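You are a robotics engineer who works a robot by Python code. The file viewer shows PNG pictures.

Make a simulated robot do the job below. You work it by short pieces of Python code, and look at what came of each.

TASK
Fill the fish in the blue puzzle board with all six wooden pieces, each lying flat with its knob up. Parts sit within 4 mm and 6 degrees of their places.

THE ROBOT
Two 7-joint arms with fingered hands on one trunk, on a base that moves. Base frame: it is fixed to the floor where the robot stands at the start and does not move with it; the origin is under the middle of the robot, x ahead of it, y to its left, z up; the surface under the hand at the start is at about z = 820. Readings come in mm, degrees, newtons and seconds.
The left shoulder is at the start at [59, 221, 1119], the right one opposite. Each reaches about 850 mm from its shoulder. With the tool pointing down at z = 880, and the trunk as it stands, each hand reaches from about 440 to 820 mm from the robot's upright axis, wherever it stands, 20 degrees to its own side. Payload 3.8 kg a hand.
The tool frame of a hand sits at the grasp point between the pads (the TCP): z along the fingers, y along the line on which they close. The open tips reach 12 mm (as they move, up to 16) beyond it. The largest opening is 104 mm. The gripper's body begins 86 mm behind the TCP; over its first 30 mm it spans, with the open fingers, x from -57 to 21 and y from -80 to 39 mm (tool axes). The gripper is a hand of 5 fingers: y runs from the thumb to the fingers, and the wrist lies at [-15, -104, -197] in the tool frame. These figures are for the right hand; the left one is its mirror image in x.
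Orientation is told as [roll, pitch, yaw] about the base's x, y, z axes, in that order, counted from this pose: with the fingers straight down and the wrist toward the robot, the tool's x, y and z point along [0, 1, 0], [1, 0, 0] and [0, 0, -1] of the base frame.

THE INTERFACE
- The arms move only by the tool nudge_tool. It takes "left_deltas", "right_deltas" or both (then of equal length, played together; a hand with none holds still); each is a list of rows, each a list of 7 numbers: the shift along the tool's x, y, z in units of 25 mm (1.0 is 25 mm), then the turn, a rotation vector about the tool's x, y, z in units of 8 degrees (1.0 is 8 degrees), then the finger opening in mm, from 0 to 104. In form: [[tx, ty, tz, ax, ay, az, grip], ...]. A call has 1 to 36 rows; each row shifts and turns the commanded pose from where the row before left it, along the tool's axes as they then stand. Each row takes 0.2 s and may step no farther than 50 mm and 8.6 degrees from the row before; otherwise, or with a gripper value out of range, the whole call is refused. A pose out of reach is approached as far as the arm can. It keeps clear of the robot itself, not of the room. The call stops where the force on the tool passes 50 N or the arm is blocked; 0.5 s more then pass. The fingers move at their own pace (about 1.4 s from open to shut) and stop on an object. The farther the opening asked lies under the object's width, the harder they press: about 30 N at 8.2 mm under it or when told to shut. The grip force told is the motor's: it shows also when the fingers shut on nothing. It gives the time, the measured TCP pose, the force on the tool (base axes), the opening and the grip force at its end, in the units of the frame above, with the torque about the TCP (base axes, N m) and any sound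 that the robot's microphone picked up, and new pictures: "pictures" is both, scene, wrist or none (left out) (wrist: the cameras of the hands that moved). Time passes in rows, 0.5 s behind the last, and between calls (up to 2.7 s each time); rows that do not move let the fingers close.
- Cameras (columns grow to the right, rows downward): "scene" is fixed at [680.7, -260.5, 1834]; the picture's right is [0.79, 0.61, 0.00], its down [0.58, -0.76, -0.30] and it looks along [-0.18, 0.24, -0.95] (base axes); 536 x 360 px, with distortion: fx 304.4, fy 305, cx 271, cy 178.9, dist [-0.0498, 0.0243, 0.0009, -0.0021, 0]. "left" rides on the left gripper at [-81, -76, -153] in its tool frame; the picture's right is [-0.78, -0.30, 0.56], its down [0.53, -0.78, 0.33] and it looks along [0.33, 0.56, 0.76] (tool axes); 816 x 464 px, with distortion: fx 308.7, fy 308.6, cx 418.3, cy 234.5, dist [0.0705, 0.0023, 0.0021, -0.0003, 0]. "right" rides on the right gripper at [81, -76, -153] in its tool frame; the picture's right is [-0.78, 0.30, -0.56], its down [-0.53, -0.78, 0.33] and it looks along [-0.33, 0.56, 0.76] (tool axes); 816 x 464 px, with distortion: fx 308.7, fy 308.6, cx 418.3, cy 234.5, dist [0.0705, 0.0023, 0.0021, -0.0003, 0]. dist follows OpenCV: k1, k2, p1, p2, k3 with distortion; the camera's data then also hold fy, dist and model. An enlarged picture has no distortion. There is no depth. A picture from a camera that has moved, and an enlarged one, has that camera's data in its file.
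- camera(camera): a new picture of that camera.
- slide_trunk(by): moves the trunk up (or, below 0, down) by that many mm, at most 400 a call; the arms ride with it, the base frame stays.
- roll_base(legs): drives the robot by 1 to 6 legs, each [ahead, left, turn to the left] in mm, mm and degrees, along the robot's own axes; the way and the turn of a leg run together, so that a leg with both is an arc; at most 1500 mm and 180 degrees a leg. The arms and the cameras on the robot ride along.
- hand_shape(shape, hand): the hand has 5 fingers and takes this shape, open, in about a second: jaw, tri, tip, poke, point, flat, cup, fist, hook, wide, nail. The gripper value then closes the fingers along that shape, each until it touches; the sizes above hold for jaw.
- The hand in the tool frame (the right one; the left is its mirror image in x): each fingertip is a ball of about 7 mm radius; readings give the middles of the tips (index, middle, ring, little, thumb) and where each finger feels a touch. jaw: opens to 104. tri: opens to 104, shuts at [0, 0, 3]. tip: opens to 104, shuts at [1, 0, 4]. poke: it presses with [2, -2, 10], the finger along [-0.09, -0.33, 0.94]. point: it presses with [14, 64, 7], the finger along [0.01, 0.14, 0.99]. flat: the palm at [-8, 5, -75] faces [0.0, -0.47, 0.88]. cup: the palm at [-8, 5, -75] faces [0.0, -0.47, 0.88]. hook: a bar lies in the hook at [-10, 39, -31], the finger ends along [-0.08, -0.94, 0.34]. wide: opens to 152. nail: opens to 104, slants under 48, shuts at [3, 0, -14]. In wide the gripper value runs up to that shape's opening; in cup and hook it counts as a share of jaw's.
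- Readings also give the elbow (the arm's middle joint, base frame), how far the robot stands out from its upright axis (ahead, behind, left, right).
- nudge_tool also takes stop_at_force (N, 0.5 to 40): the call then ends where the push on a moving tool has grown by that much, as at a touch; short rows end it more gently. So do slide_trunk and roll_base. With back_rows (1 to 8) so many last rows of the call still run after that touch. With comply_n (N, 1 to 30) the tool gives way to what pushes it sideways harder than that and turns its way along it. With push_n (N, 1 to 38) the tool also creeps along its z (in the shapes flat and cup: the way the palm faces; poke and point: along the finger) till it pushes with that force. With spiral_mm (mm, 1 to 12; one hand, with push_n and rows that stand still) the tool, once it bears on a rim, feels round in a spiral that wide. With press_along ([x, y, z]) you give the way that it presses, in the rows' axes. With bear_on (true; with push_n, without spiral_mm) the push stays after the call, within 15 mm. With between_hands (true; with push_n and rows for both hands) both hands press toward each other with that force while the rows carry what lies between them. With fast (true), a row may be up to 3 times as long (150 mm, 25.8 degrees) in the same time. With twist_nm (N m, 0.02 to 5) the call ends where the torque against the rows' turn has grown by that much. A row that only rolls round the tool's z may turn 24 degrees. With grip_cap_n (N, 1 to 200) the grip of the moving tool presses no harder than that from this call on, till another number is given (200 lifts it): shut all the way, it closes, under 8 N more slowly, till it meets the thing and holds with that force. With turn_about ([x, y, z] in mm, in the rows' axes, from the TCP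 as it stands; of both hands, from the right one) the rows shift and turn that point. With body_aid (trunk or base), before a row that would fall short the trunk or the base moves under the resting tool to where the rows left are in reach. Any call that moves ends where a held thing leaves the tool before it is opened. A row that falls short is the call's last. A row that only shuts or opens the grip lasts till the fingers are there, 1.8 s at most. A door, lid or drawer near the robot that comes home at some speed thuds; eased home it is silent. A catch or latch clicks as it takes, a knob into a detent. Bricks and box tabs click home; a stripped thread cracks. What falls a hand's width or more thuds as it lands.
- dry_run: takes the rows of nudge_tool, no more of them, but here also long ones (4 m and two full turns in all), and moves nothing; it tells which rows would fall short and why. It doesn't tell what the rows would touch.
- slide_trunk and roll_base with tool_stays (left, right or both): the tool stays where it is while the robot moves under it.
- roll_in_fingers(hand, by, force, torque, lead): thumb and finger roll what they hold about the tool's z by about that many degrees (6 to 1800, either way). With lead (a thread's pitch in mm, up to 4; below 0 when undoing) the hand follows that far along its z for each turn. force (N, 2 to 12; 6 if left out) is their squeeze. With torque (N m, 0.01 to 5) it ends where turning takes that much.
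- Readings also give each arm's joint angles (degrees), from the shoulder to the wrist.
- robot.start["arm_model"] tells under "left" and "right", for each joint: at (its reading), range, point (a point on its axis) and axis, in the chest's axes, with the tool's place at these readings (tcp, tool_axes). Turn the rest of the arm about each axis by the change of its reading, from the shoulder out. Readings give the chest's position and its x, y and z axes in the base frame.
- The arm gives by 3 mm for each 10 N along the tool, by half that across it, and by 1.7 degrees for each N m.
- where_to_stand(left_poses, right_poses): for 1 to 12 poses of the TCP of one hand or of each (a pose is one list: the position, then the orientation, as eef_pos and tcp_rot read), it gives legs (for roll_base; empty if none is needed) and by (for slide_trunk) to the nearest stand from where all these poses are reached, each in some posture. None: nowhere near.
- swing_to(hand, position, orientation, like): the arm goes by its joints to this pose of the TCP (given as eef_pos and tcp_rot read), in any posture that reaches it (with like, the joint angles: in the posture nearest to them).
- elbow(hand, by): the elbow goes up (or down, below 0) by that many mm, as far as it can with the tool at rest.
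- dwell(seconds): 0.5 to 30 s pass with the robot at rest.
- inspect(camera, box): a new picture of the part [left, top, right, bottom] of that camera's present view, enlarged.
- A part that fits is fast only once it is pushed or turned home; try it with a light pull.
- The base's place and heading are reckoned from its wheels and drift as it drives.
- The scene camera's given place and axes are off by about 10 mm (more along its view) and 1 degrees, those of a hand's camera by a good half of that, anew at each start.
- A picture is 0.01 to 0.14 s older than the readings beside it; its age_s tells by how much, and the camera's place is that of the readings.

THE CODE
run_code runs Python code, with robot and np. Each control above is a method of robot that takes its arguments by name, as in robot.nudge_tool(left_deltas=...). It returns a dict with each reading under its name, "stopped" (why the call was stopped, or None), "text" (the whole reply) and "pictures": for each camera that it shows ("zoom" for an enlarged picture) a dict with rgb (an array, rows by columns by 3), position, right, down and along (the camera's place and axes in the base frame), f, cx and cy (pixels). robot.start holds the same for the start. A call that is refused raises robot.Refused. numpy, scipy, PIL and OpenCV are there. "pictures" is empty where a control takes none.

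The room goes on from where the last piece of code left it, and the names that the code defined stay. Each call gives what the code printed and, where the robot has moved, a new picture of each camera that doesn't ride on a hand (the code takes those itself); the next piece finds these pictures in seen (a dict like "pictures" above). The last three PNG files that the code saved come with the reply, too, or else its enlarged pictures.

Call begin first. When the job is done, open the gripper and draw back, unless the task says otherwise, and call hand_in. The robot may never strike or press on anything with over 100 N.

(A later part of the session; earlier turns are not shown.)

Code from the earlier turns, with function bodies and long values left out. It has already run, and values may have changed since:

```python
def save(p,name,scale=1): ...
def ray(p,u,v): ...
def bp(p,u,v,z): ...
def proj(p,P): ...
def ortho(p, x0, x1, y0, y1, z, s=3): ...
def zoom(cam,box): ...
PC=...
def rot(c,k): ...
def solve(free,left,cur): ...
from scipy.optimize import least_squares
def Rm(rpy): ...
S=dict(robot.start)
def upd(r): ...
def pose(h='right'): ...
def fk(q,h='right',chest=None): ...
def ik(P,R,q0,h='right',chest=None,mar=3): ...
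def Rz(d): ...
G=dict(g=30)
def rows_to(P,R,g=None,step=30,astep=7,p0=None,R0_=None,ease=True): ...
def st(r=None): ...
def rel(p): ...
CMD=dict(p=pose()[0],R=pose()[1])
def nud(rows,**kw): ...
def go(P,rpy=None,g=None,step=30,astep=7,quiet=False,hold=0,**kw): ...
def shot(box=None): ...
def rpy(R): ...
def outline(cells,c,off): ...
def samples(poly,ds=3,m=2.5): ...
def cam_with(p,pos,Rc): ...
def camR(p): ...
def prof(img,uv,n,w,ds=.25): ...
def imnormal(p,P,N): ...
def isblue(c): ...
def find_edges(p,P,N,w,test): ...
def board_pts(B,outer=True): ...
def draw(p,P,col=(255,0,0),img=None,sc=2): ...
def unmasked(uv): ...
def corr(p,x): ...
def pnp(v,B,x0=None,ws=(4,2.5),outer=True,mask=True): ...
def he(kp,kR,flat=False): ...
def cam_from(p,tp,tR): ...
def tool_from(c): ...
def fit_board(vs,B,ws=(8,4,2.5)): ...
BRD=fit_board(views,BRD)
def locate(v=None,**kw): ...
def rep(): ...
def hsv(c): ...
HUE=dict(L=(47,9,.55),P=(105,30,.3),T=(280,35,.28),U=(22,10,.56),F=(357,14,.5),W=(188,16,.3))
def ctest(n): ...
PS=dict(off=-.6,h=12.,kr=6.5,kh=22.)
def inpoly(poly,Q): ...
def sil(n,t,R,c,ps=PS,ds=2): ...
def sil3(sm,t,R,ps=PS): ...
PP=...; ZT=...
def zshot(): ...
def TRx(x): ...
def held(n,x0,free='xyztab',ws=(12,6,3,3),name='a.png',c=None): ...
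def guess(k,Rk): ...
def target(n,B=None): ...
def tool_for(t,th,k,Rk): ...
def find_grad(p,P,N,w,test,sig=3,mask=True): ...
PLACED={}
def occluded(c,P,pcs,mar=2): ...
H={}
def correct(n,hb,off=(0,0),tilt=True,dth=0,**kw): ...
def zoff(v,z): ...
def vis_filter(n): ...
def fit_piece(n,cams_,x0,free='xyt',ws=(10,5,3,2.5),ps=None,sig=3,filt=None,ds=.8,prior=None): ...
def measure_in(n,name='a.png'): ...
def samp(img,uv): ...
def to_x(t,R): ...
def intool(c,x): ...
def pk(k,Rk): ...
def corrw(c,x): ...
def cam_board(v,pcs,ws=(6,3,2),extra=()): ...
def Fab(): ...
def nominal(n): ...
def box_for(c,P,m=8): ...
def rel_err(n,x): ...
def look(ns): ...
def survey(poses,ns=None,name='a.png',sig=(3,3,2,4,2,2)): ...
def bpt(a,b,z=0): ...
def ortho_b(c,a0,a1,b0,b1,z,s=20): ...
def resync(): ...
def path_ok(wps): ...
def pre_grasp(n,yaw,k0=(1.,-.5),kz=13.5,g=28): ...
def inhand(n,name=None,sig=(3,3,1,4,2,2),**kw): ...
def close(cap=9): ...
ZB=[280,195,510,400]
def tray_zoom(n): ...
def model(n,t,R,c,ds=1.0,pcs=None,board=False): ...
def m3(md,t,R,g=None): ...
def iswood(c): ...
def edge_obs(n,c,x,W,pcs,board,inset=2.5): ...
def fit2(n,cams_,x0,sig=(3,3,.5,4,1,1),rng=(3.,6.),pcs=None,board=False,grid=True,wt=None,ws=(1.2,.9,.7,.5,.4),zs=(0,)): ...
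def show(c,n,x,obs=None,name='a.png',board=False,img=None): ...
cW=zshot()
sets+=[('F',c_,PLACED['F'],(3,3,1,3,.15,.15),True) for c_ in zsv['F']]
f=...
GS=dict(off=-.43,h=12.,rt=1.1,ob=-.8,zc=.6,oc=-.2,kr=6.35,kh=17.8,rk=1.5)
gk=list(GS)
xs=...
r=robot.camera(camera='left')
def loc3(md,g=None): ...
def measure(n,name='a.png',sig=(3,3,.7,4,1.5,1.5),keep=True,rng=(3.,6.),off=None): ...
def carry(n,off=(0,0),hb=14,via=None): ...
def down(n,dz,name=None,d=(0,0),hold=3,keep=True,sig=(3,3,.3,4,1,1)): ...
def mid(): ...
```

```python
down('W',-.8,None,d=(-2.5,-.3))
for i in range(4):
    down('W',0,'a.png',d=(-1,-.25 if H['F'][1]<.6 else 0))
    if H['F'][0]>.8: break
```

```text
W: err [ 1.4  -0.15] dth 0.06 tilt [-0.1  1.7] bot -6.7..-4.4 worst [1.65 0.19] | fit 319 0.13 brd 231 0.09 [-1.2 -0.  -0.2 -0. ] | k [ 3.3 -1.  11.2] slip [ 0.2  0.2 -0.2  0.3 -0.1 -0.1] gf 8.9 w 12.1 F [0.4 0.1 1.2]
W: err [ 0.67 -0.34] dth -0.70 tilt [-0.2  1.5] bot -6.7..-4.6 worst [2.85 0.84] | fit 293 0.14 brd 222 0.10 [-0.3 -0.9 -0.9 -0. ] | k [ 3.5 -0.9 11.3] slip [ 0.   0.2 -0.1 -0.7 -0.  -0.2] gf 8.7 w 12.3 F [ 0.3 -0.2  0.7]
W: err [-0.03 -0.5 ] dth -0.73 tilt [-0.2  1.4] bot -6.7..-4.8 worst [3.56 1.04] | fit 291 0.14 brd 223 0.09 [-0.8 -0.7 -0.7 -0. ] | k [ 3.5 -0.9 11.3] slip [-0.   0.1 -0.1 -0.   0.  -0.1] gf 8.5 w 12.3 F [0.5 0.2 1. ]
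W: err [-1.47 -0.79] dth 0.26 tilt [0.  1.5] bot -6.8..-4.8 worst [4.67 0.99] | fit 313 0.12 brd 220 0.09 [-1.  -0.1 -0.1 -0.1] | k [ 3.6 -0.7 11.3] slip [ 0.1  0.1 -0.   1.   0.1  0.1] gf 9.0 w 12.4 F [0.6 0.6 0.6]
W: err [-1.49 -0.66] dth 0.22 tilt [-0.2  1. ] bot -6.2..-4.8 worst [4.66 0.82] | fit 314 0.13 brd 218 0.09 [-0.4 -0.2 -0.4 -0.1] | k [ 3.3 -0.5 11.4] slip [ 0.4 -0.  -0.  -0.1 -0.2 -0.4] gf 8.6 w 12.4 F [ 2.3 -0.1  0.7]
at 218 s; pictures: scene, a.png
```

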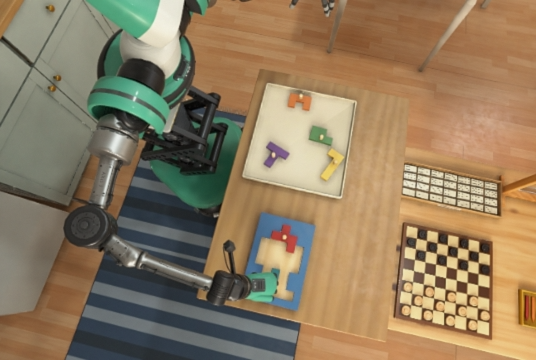

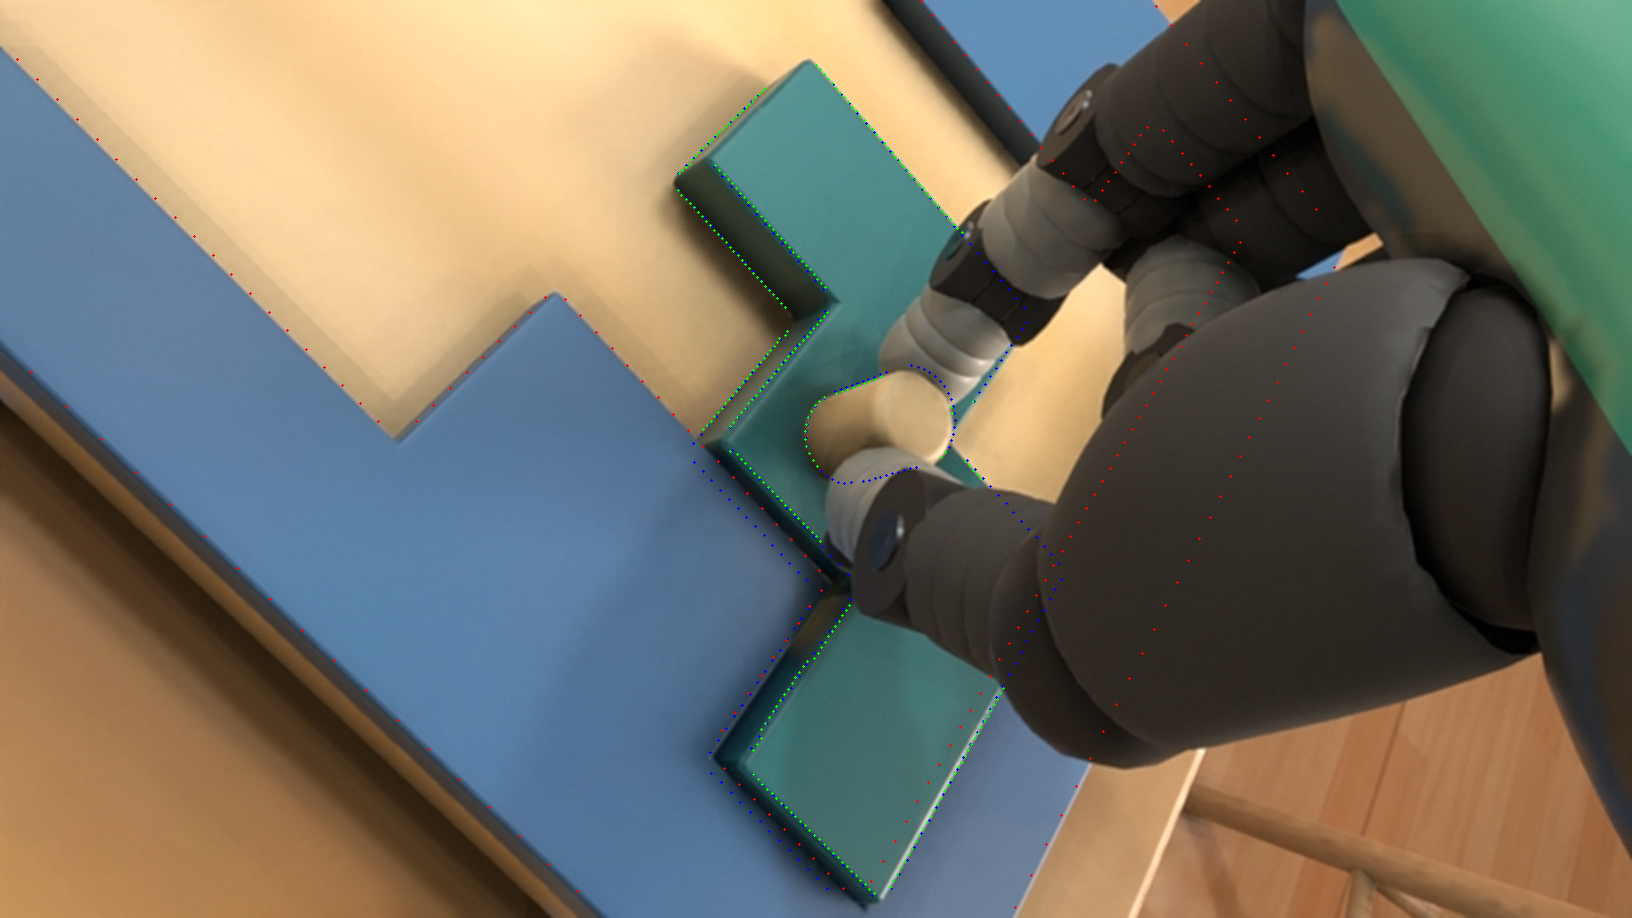

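```python
def release(n,g=25,up=35):
    G['g']=g
    r=nud([[0,0,0,0,0,0,gg] for gg in (8,11,14,17,20,g,g,g,g)]); st(); print(S['right_fingertips'][0],S['right_fingertips'][4],S.get('right_touch'))
    PLACED[n]=nominal(n)
    go(CMD['p']+[0,0,up],step=6,quiet=True,hold=3)
go(CMD['p']+Rz(BRD['th'])@np.array([.7,0,0]),hold=2,quiet=True)
release('W')
FL=(3,3,1,4,.05,.05)
_=survey([(bpt(30,-215,60),30),(bpt(70,-170,60),10),(bpt(40,-130,70),45)],sig=FL)
```

```text
t 221.5 pos [684.1, -282.2, 860.3] rot [-2.0, 0.1, 39.9] F [-0.3, -0.4, 0.9] w 25.3 gf 0.1 stop None
[0.0, 19.8, 4.3] [0.2, -20.1, 3.5] [[2.3, 6.2, 2.9], None, None, None, [1.9, -6.3, 2.0]]
 view [-0.2 -0.8 -1.8  0.2 -0.1  0.1] 208 0.07
 view [-0.3  0.4 -0.5  0.1 -0.1 -0.1] 146 0.1
 view [-0.6  1.3 -0.4  0.1 -0.1  0. ] 234 0.09
F: err [0.45 0.62] dth 0.10 top over board 4.42 tilt [ 0.1 -0. ] fit 962 0.15
W: err [-1.06 -0.91] dth 0.05 top over board 4.46 tilt [ 0. -0.] fit 821 0.08
at 229 s; pictures: scene, a.png
```

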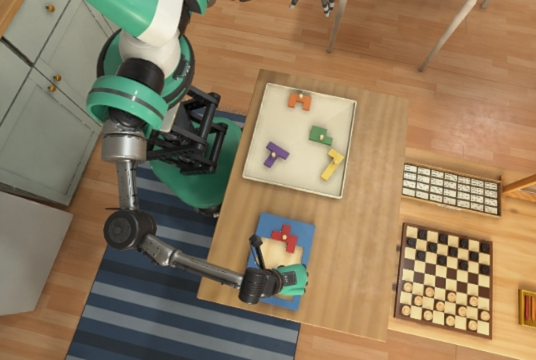

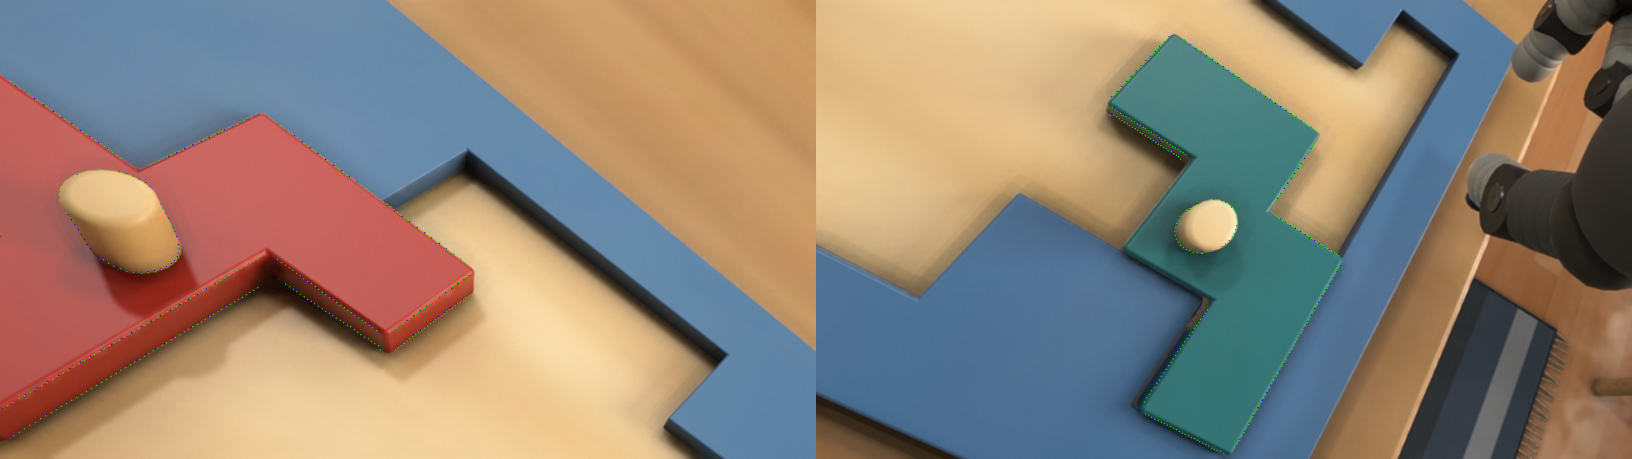

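```python
def yawpath(P0,y0,P1,y1,n=None):
    n=n or max(1,int(np.ceil(abs(y1-y0)/60))); return [(np.array(P0)+(np.array(P1)-np.array(P0))*t,y0+(y1-y0)*t) for t in np.linspace(0,1,n+1)[1:]]
def path_ok(wps,full=False):
    rows=[]; p,R=CMD['p'],CMD['R']
    for P,y in wps:
        R2=Rm([0,0,y]) if np.isscalar(y) else y; P=np.array(P,float)
        rows+=rows_to(P,R2,step=200,astep=40,p0=p,R0_=R,ease=False); p,R=P,R2
    t=robot.dry_run(right_deltas=rows)['text']; return t if full else t.split('\n')[0]
T0=np.array([*PP['T'][:2],915.]); txy,tth=target('T'); T1=np.r_[txy,915]
for yp in (160,175,190,205):
    wps=yawpath(CMD['p'],45,T0,yp)+[(T0-[0,0,60],yp),(T0,yp)]+yawpath(T0,yp,T1,yp-160)+[(T1-[0,0,55],yp-160)]
    print(yp,path_ok(wps)[:300])
```

```text
160 every row is in reach
175 every row is in reach
190 every row is in reach
205 every row is in reach
at 229 s; pictures: scene
```

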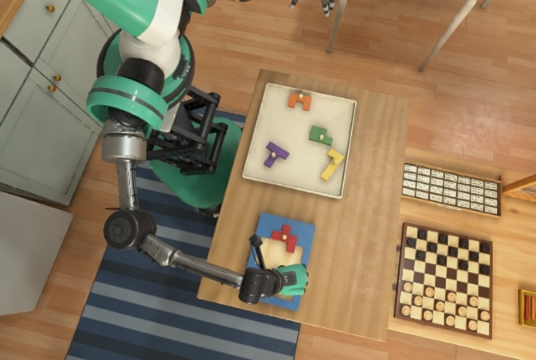

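```python
yp=94
wps=yawpath(CMD['p'],45,T0,yp)+[(T0-[0,0,60],yp),(T0,yp)]+yawpath(T0,yp,T1,yp-160)+[(T1-[0,0,55],yp-160)]
ok=path_ok(wps); print(ok)
def pre_grasp(n,yaw,k0=(1.,-.7),kz=12.7,g=28):
    x,y,th=PP[n]; R=Rm([0,0,yaw]); P=np.array([x,y,ZT])-R@np.array([*k0,kz])
    go([P[0],P[1],P[2]+30],yaw,g=g,hold=3,step=15,quiet=True)
    xg=np.array([x,y,ZT,th,0,0]); zs_=[]
    for i,hgt in enumerate((8,0,0,0,0,0,None)):
        z=shot(ZB); c=cam_from(z,z['tp'],z['tR']); xg[4:]=0
        xg,res,obs=fit2(n,[c],xg,sig=(3,3,1.5,4,.1,.1),rng=(4,3.),zs=(-1,0,1)); k,Rk=intool(c,xg)
        print(n,xg.round(1),pk(k,Rk),len(res),np.median(abs(res)).round(2))
        if hgt is None: break
        d=k-np.array([*k0,kz+hgt])
        if hgt==0 and abs(d[0])<.45 and abs(d[1])<.9 and abs(d[2])<.9: break
        if np.median(abs(res))>.3 or len(res)<100: raise RuntimeError('bad fit')
        go(CMD['p']+c['tR']@d*(1 if i<2 else .7),step=5,hold=3,quiet=True)
    H.update(k=k,Rk=Rk); show(c,n,xg,obs); st(); print(S['right_fingertips'][0],S['right_fingertips'][4])
if ok.startswith('every'):
    go([*CMD['p'][:2],920],quiet=True); go(T0,yp); pre_grasp('T',yp)
```

```text
every row is in reach
t 233.6 pos [456.9, 64.2, 914.2] rot [0.2, 0.0, 94.0] F [0.5, -0.3, 0.7] w 25.2 gf 0.0 stop None
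T [455.9  64.  841.9 -86.2   0.   -0. ] k [ 2.09 -1.14 43.24] tilt [ 0.23 -0.02] yaw 179.80 265 0.11
T [454.7  63.9 841.9 -86.1  -0.   -0. ] k [ 0.6  -0.   19.62] tilt [0.22 0.  ] yaw 179.95 230 0.13
T [455.5  65.  840.4 -85.7  -0.    0. ] k [ 0.45 -0.85 13.17] tilt [0.2  0.02] yaw -179.70 197 0.13
T [455.5  65.  840.2 -85.7  -0.    0. ] k [ 0.53 -0.84 13.37] tilt [0.2  0.01] yaw -179.68 185 0.12
T [455.7  64.7 841.1 -85.7  -0.    0. ] k [ 1.35 -0.06 12.78] tilt [0.2 0. ] yaw -179.70 193 0.11
t 240.3 pos [457.1, 64.9, 853.9] rot [0.2, 0.0, 94.0] F [-0.3, -0.6, 0.0] w 27.6 gf 0.0 stop None
[-0.3, 21.7, 4.2] [0.3, -21.8, 3.1]
at 240 s; pictures: scene, a.png
```

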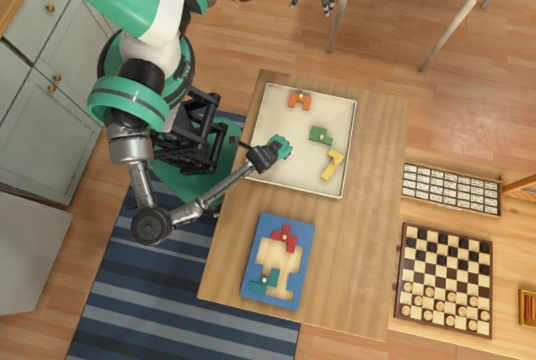

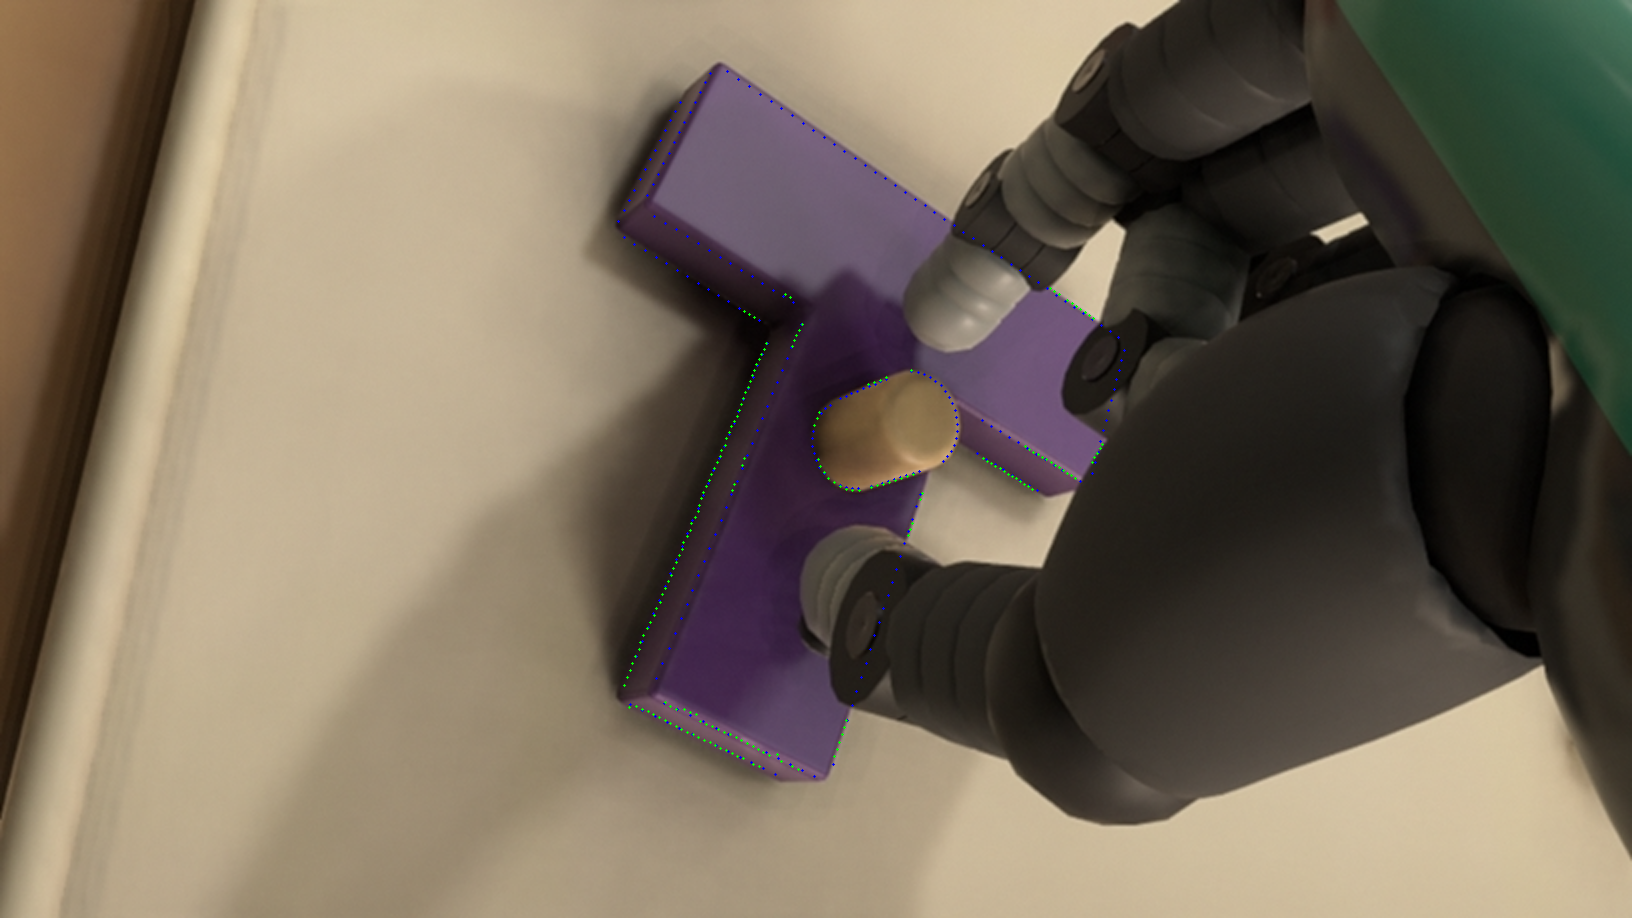

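```python
HUE['T']=(280,38,.13); HUE['P']=(110,32,.2); HUE['W']=(183,25,.16); HUE['F']=(2,16,.35); HUE['U']=(21,10,.5); HUE['L']=(46,9,.5)
def center(n,k0=(.4,-.7),kz=12.7,tries=5):
    for i in range(tries+1):
        c=zshot(); xg=to_x(c['tp']+c['tR']@H['k'],c['tR']@H['Rk']); xg[4:]=0
        xg,res,obs=fit2(n,[c],xg,sig=(3,3,1.5,4,.1,.1),rng=(3,3.),zs=(-1,0,1)); k,Rk=intool(c,xg); H.update(k=k,Rk=Rk)
        print(n,xg.round(1),pk(k,Rk),len(res),np.median(abs(res)).round(2)); d=k-np.array([*k0,kz])
        if i==tries or (abs(d[0])<.4 and abs(d[1])<.9 and abs(d[2])<.9): break
        go(CMD['p']+c['tR']@d*.8,step=5,hold=3,quiet=True); H['k']=k-d*.8
    show(c,n,xg,obs)
center('T'); close(); inhand('T')
r=go(CMD['p']+[0,0,20],step=5,hold=3); inhand('T','b.png')
```

```text
T [455.3  64.5 842.1 -86.   -0.    0. ] k [ 1.78 -0.31 11.77] tilt [0.15 0.01] yaw -179.96 421 0.13
T [455.1  64.5 841.8 -86.   -0.    0.1] k [ 0.44 -0.8  12.41] tilt [0.15 0.01] yaw -179.98 399 0.11
k [ 0.45 -0.9  13.18] tilt [-1.84 -0.32] yaw -179.03 412 0.11 gf 8.8 w 13.0 tips [0.8, 10.8, 3.2] [0.3, -11.7, 2.1] [[0.7, 6.2, 2.5], None, None, None, [1.7, -6.7, 2.4]]
t 246.3 pos [456.4, 66.8, 875.0] rot [0.2, 0.0, 94.0] F [0.3, -0.4, -0.6] w 12.9 gf 9.0 stop None
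k [ 1.19 -2.03 11.68] tilt [0.28 1.7 ] yaw 178.38 403 0.04 gf 9.0 w 12.9 tips [0.4, 11.2, 4.4] [0.3, -11.7, 2.1] [[-0.3, 5.3, 3.2], None, None, None, [1.3, -7.3, 2.4]]
at 246 s; pictures: scene, a.png, b.png
```

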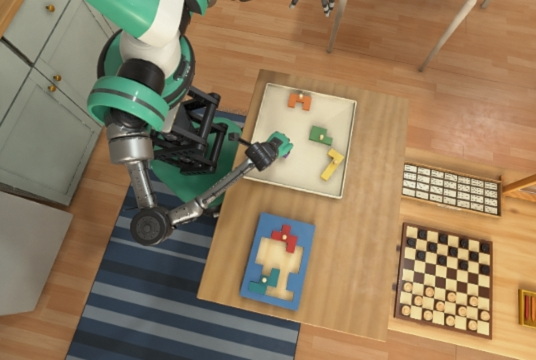

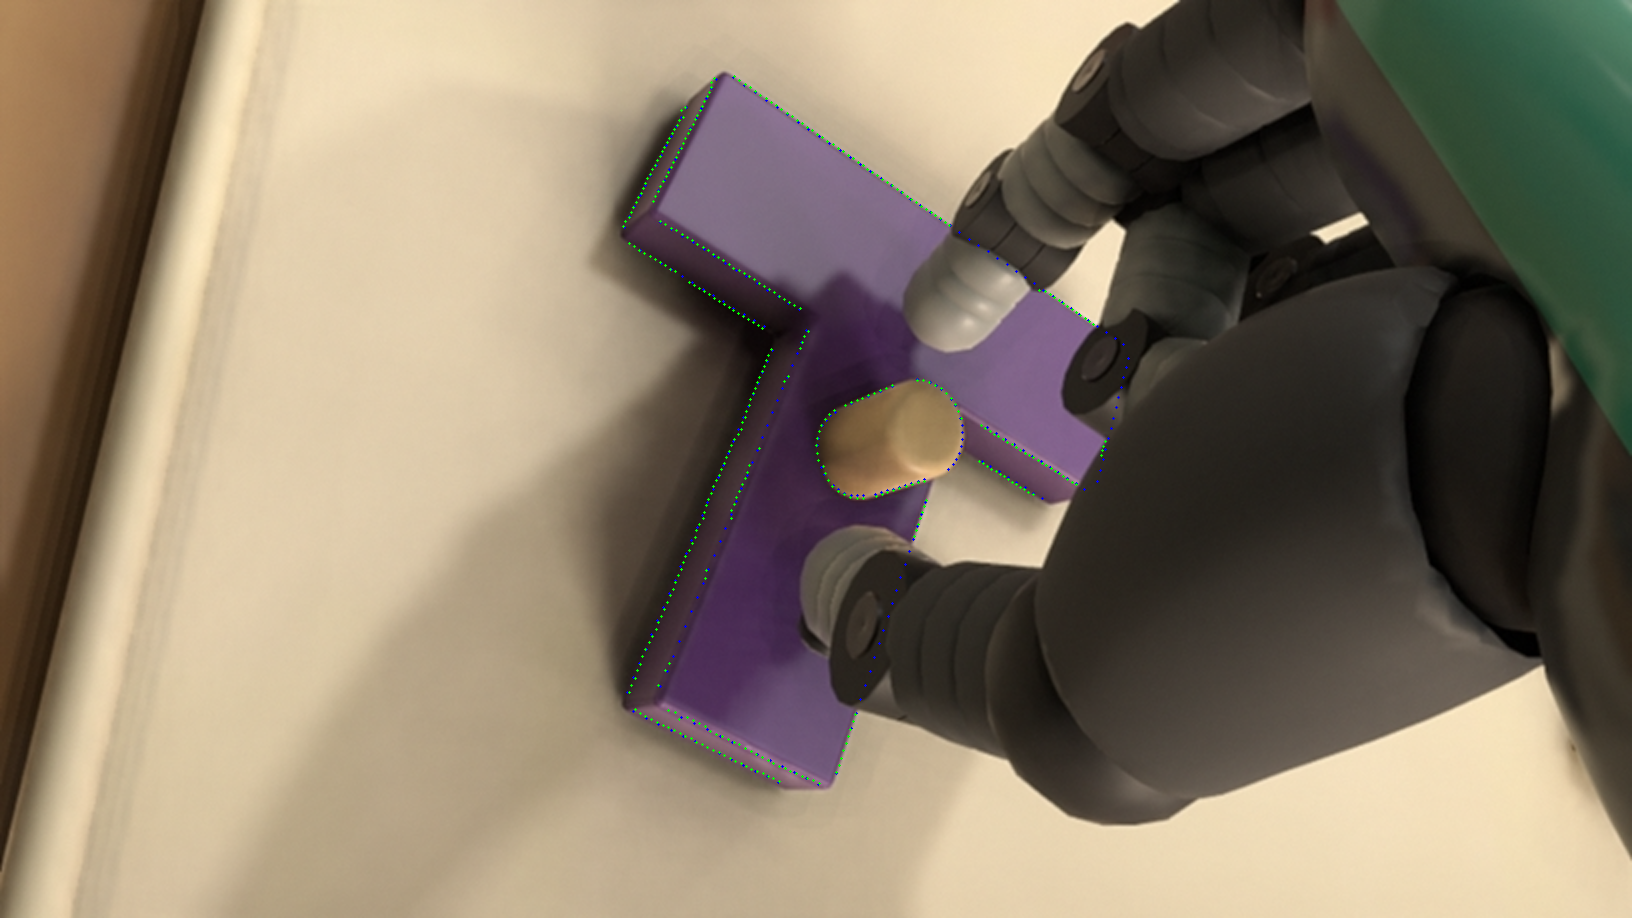

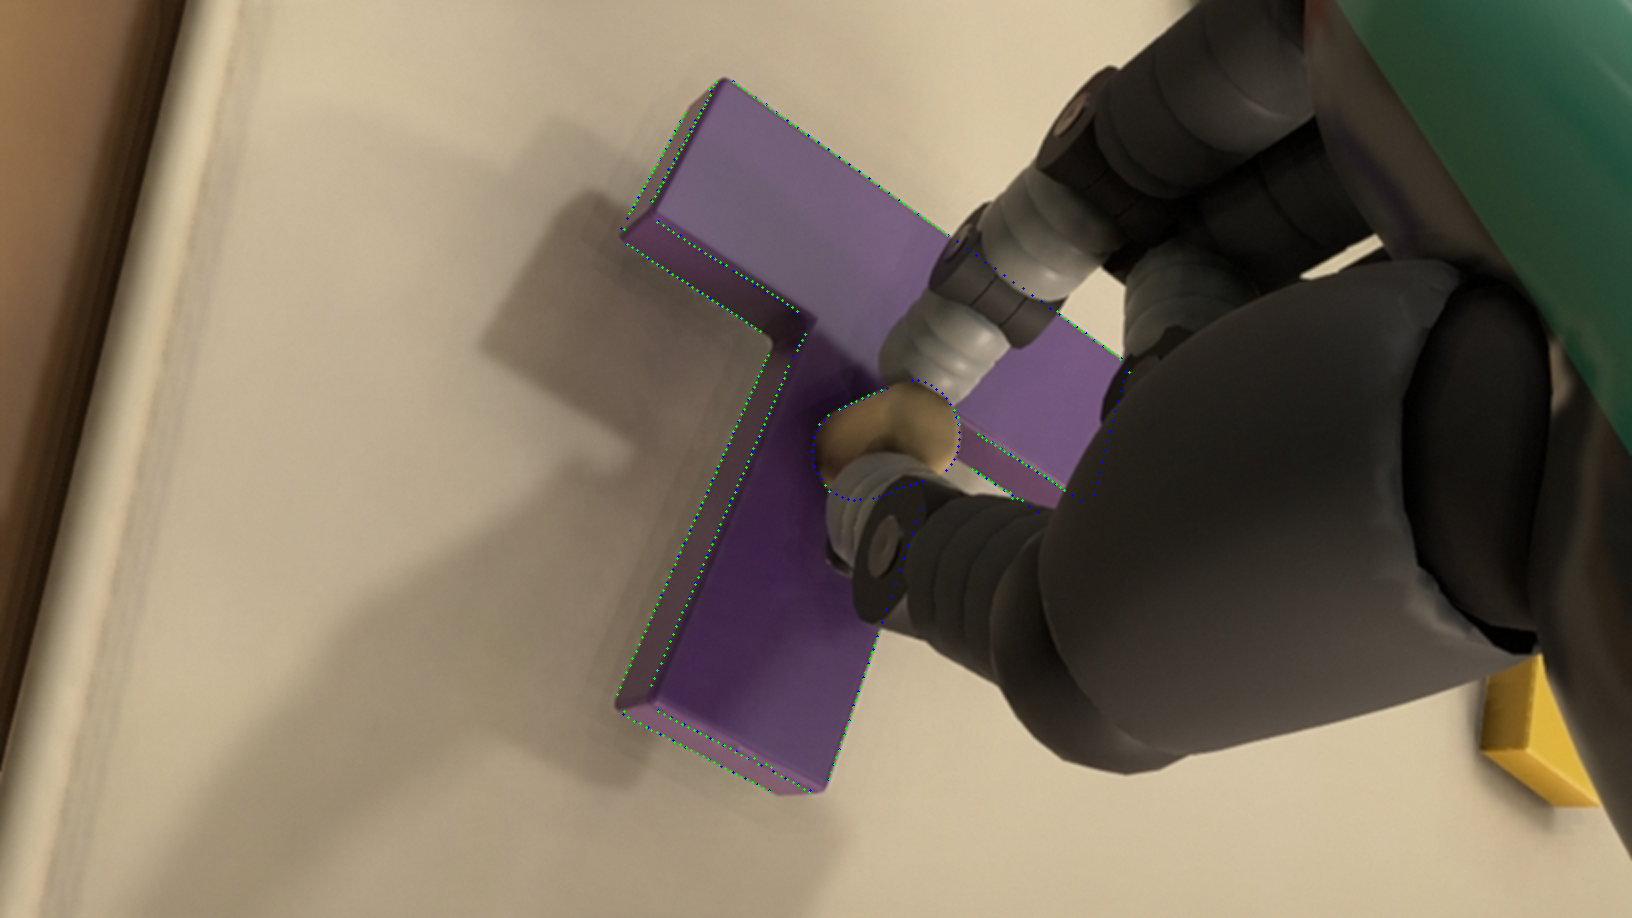

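```python
txy,tth=target('T'); mid_=[( (CMD['p'][:2]+txy)/2).tolist()+[912]]
if carry('T',(.7,-1.8),hb=16,via=[(np.array(mid_[0]),14)]):
    measure('T',None); correct('T',8,off=H['off']); measure('T'); print(S['right_joint angles'],S['right_elbow']); save(H['v'],'b.png')
```

```text
[ 734.6 -260.6  881.9] [  0.3  -1.7 -65.1]
every row is in reach
t 257.5 pos [736.3, -263.2, 880.6] rot [0.1, -1.9, -64.9] F [-0.1, 0.1, -1.4] w 12.9 gf 9.3 stop None
T: err [ 0.93 -3.7 ] dth -1.11 tilt [0.7 0.7] bot 13.8..15.5 worst [1.05 2.7 ] | fit 411 0.05 brd 131 0.10 [-0.7  0.6 -0.2 -0.1] | k [ 1.4 -2.2 11.4] slip [ 0.1  0.3  0.3 -1.1  1.   0.6] gf 9.3 w 12.9 F [-0.   0.1 -0.1]
T: err [ 0.8  -1.02] dth 0.16 tilt [ 0.1 -0.1] bot 7.9..8.0 worst [0.21 0.9 ] | fit 411 0.08 brd 117 0.07 [-0.9 -0.6 -0.4  0.1] | k [ 1.5 -2.3 11.1] slip [ 0.   0.1  0.3  0.  -0.1 -0.4] gf 9.4 w 12.9 F [-0.  -0.2 -0.2]
[65.7, 59.7, -50.0, 75.9, 31.9, -99.1, 93.6] [387.5, -329.1, 1041.8]
at 258 s; pictures: scene, a.png, b.png
```

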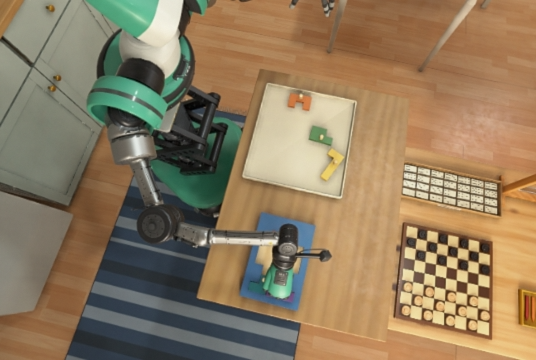

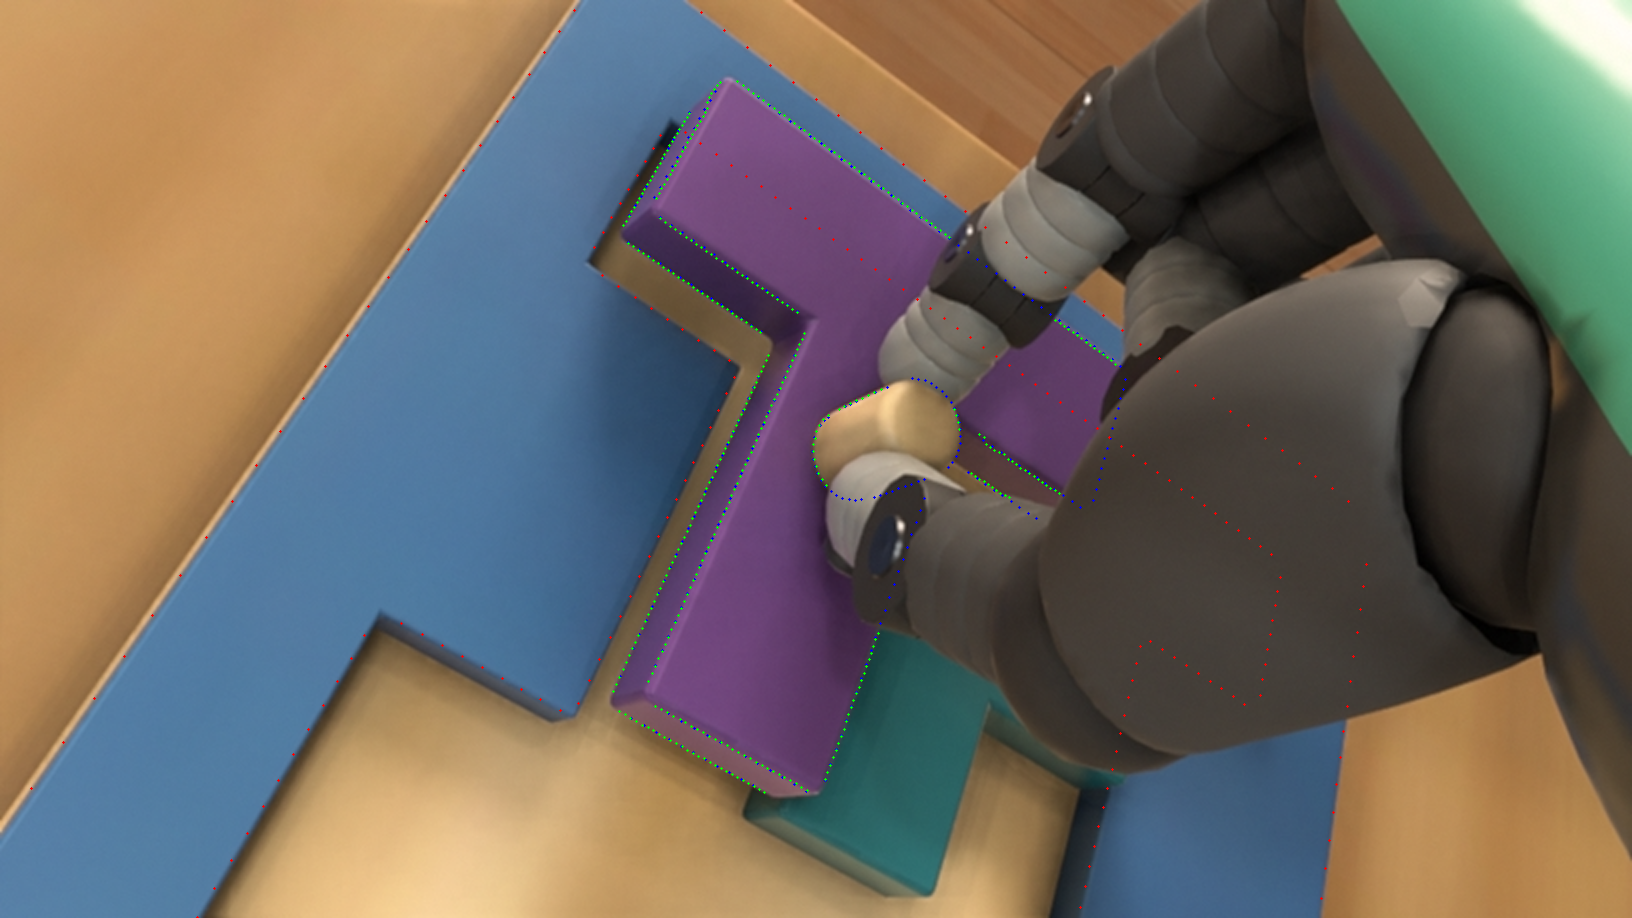

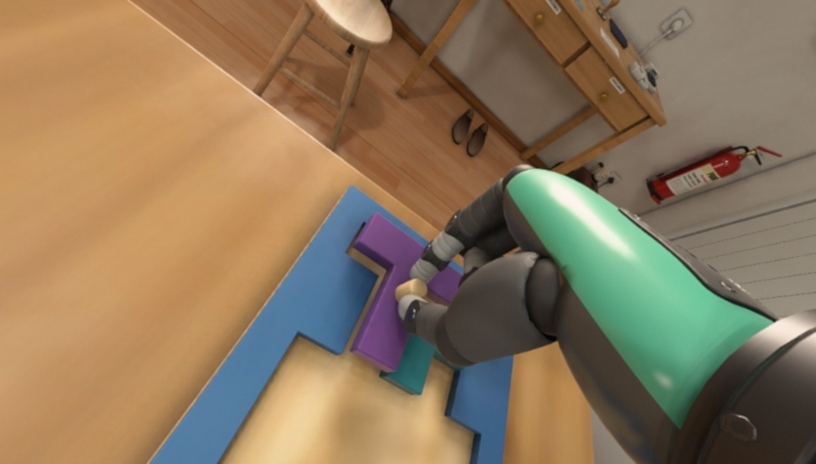

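```python
def step(n,hb,off,name=None,dth=0,tilt=False,sig=(3,3,.3,4,1,1)):
    H['off']=off
    r=correct(n,hb,off=off,tilt=tilt,dth=dth,step=1.5,hold=3)
    if r['stopped']: raise RuntimeError(r['stopped'])
    measure(n,name,rng=(1.5,3.),sig=sig)
step('T',5,(.7,-1.8)); step('T',2.2,(.7,-1.8))
if H['F'][2]<1 and H['high']<3.6:
    step('T',2,(-.3,.6)); step('T',2,(-.4,.1),'a.png')
```

```text
T: err [ 0.02 -2.51] dth -0.36 tilt [ 0.1 -0.1] bot 4.9..5.2 worst [0.95 0.97] | fit 411 0.08 brd 127 0.09 [ 0.5 -0.4 -0.6  0. ] | k [ 1.5 -2.3 11.1] slip [ 0.  0.  0. -0. -0.  0.] gf 9.1 w 12.9 F [ 0.2  0.2 -0.4]
T: err [ 1.13 -1.71] dth 1.26 tilt [ 0.2 -0.3] bot 2.0..2.5 worst [1.36 1.02] | fit 361 0.09 brd 103 0.07 [-0.3 -1.7 -0.9  0. ] | k [ 1.7 -2.3 11.1] slip [ 0.2  0.1  0.   1.1  0.  -0.2] gf 9.5 w 13.0 F [-0.   0.3 -0. ]
T: err [-0.16  0.55] dth 0.01 tilt [ 0.2 -0.5] bot 1.9..2.7 worst [0.15 0.05] | fit 404 0.06 brd 103 0.06 [-1.1 -1.7  0.2 -0. ] | k [ 1.7 -2.4 11.1] slip [ 0.   0.  -0.   0.   0.1 -0.1] gf 8.8 w 13.0 F [ 0.2 -0.2 -0.3]
T: err [-0.04  0.6 ] dth 0.05 tilt [ 0.1 -0.5] bot 1.9..2.7 worst [0.4  0.54] | fit 404 0.06 brd 103 0.06 [-1.  -1.6  0.1  0. ] | k [ 1.7 -2.4 11.1] slip [ 0. -0. -0.  0. -0. -0.] gf 8.9 w 13.0 F [-0.1  0.  -0. ]
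at 264 s; pictures: scene, a.png
```

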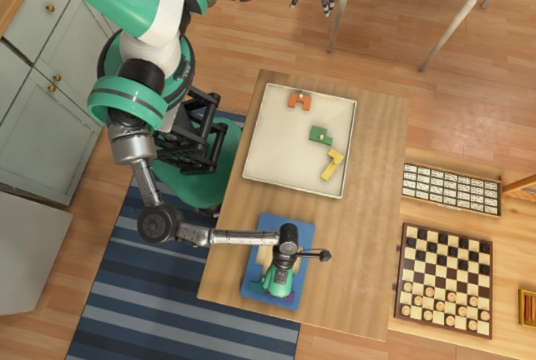

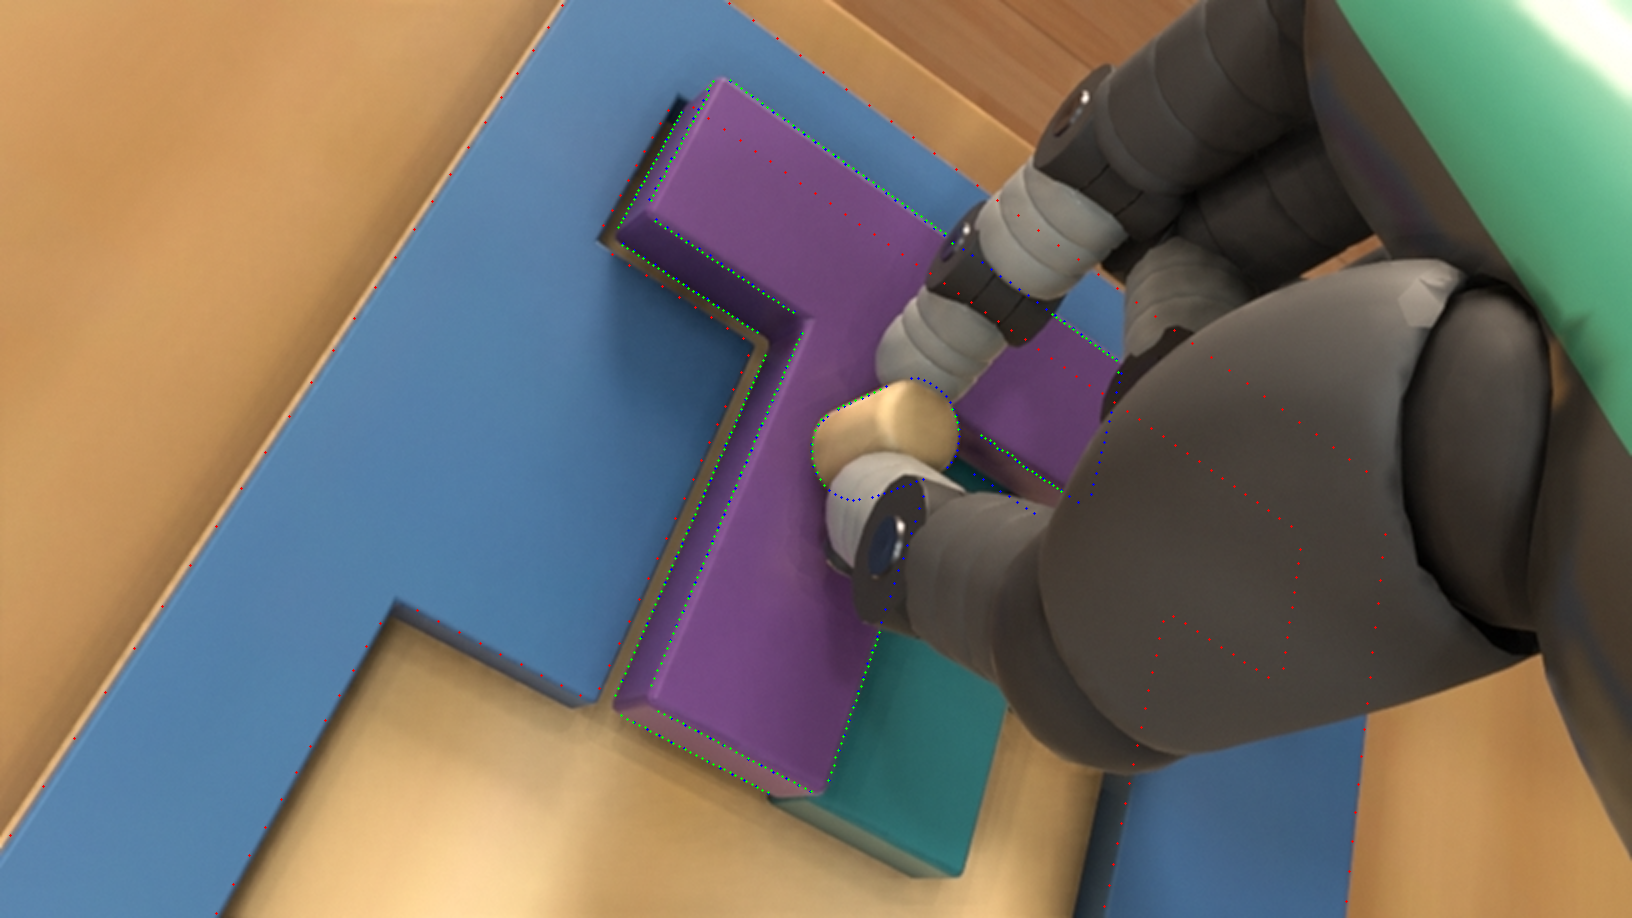

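```python
def sink(n,steps):
    for dz in steps:
        down(n,dz,'a.png')
        if H['F'][2]>1.2 or H['dx'][2]>.6: return False
    return True
sink('T',(2,1.5,2,2,1.2,1))
```

```text
T: err [-0.42  0.29] dth 0.02 tilt [ 0.2 -0.7] bot -0.5..0.6 worst [0.03 0.21] | fit 373 0.05 brd 128 0.09 [ 0.5 -1.  -0.2  0. ] | k [ 1.7 -2.3 11.1] slip [ 0.  -0.   0.  -0.   0.  -0.1] gf 9.3 w 13.0 F [ 0.2  0.  -0.2]
T: err [0.15 0.18] dth -0.65 tilt [-0.1 -0.8] bot -2.1..-0.8 worst [1.02 0.55] | fit 292 0.07 brd 122 0.06 [-0.9 -1.2 -1.2  0. ] | k [ 2.1 -2.4 11.1] slip [ 0.3  0.2  0.  -0.7 -0.3 -0.1] gf 8.4 w 13.0 F [ 0.4 -0.1 -0.1]
T: err [0.38 0.43] dth -1.02 tilt [-0.3 -0.3] bot -4.5..-3.8 worst [1.52 1.08] | fit 290 0.08 brd 101 0.07 [-0.9 -1.1 -0.2  0. ] | k [ 2.  -2.5 11.1] slip [-0.1 -0.  -0.  -0.4 -0.2  0.5] gf 8.8 w 13.0 F [-0.3  0.  -0.3]
T: err [0.34 0.45] dth -1.13 tilt [-0.2  0.1] bot -5.8..-5.4 worst [1.57 1.18] | fit 292 0.08 brd 104 0.08 [-0.3 -1.3 -0.8  0. ] | k [ 1.8 -2.5 11.1] slip [-0.2 -0.  -0.1 -0.1  0.1  0.4] gf 8.8 w 13.0 F [ 0.1 -0.   0.1]
T: err [0.27 0.84] dth -0.89 tilt [-0.3 -0.1] bot -6.2..-5.7 worst [1.32 1.4 ] | fit 290 0.08 brd 104 0.08 [-1.3 -0.3 -1.  -0. ] | k [ 1.8 -2.2 11. ] slip [ 0.1 -0.3  0.1  0.2 -0.1 -0.2] gf 8.5 w 13.0 F [ 0.4 -1.1  1.7]
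at 269 s; pictures: scene, a.png
```

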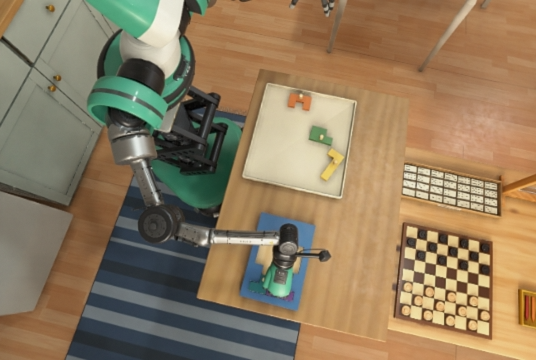

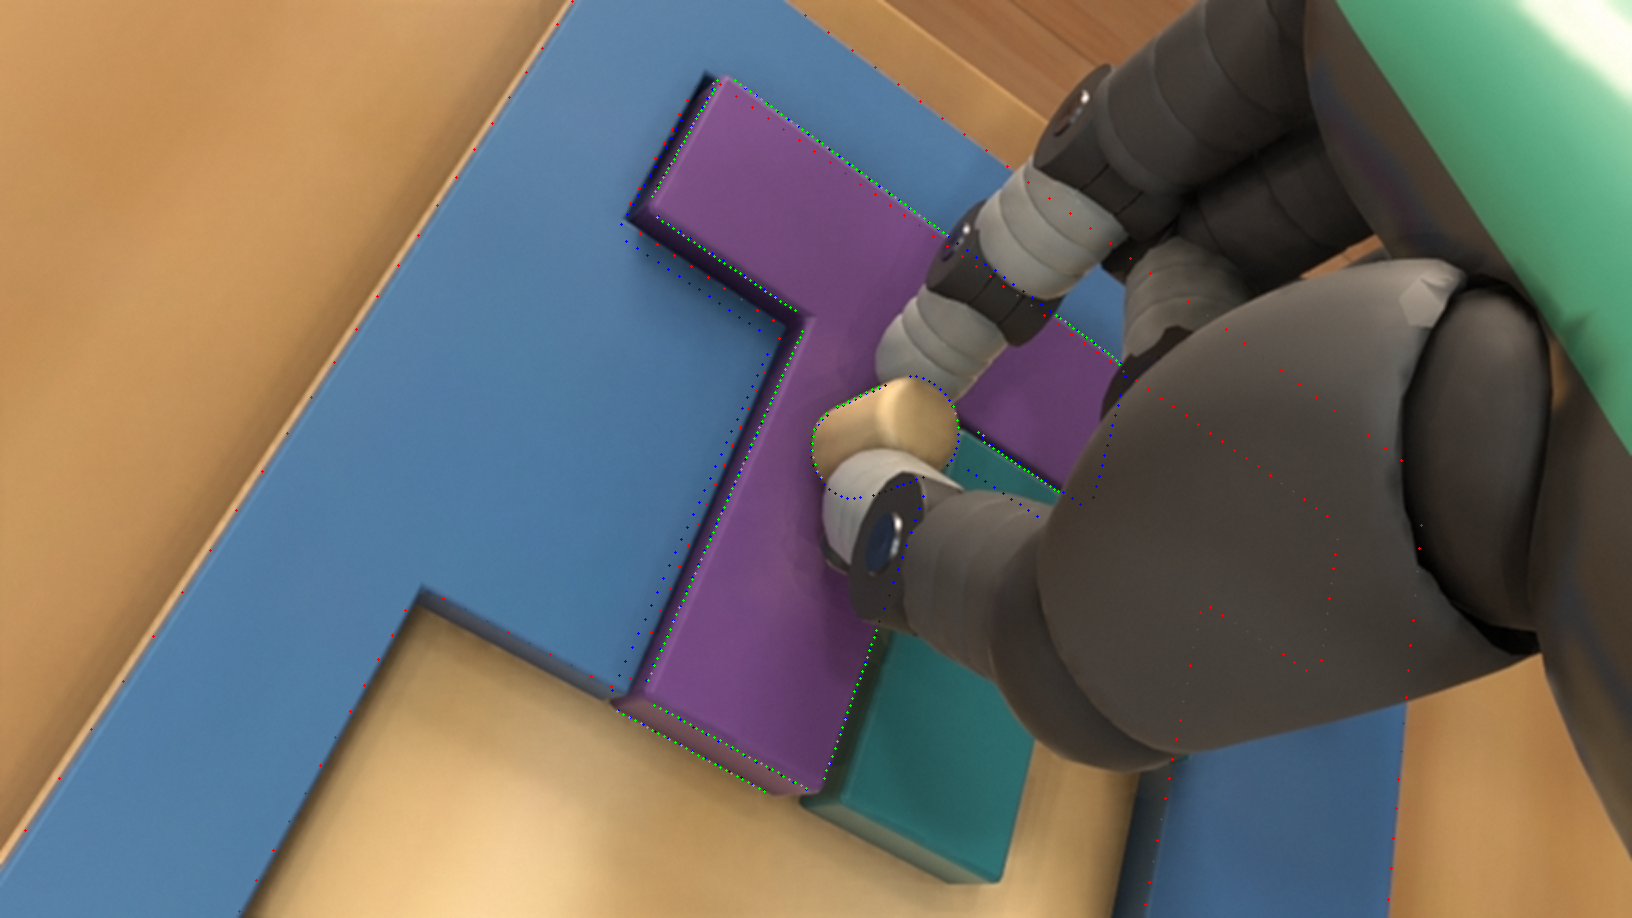

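```python
down('T',-.5,None,d=(.3,-1.2))
if H['err'][1]>-.1 and H['F'][1]<.8: down('T',0,None,d=(0,-.7))
release('T')
go(CMD['p']+[0,0,15],quiet=True)
_=survey([(bpt(70,-170,65),-10),(bpt(50,-215,60),30),(bpt(40,-150,70),45)],sig=FL)
```

```text
T: err [0.55 0.42] dth -0.76 tilt [-0.3  0.1] bot -6.0..-5.5 worst [1.51 0.88] | fit 291 0.08 brd 104 0.08 [-1.7 -0.6 -1.3  0. ] | k [ 1.8 -2.5 11. ] slip [-0.2  0.2  0.   0.1  0.   0.1] gf 8.2 w 13.0 F [-0.4  0.9  1.1]
t 272.6 pos [735.3, -258.8, 860.4] rot [0.3, -2.7, -65.0] F [0.2, 0.1, -0.4] w 26.1 gf 0.0 stop None
[0.5, 19.1, 4.1] [0.3, -20.0, 3.2] [[1.2, 5.4, 3.0], None, None, None, [0.9, -7.4, 2.1]]
 view [-0.2 -0.2  1.1  0.   0.  -0.1] 117 0.1
 view [ 1.  -0.3 -1.3  0.2 -0.1  0.1] 139 0.1
 view [-0.1  0.1  0.2  0.  -0.1 -0.1] 207 0.12
F: err [0.41 0.57] dth -0.01 top over board 4.66 tilt [ 0.1 -0. ] fit 807 0.13
W: err [-1.04  0.2 ] dth 0.32 top over board 5.00 tilt [-0. -0.] fit 794 0.14
T: err [ 0.12 -0.5 ] dth -0.66 top over board 4.65 tilt [-0. -0.] fit 906 0.13
at 282 s; pictures: scene, a.png
```

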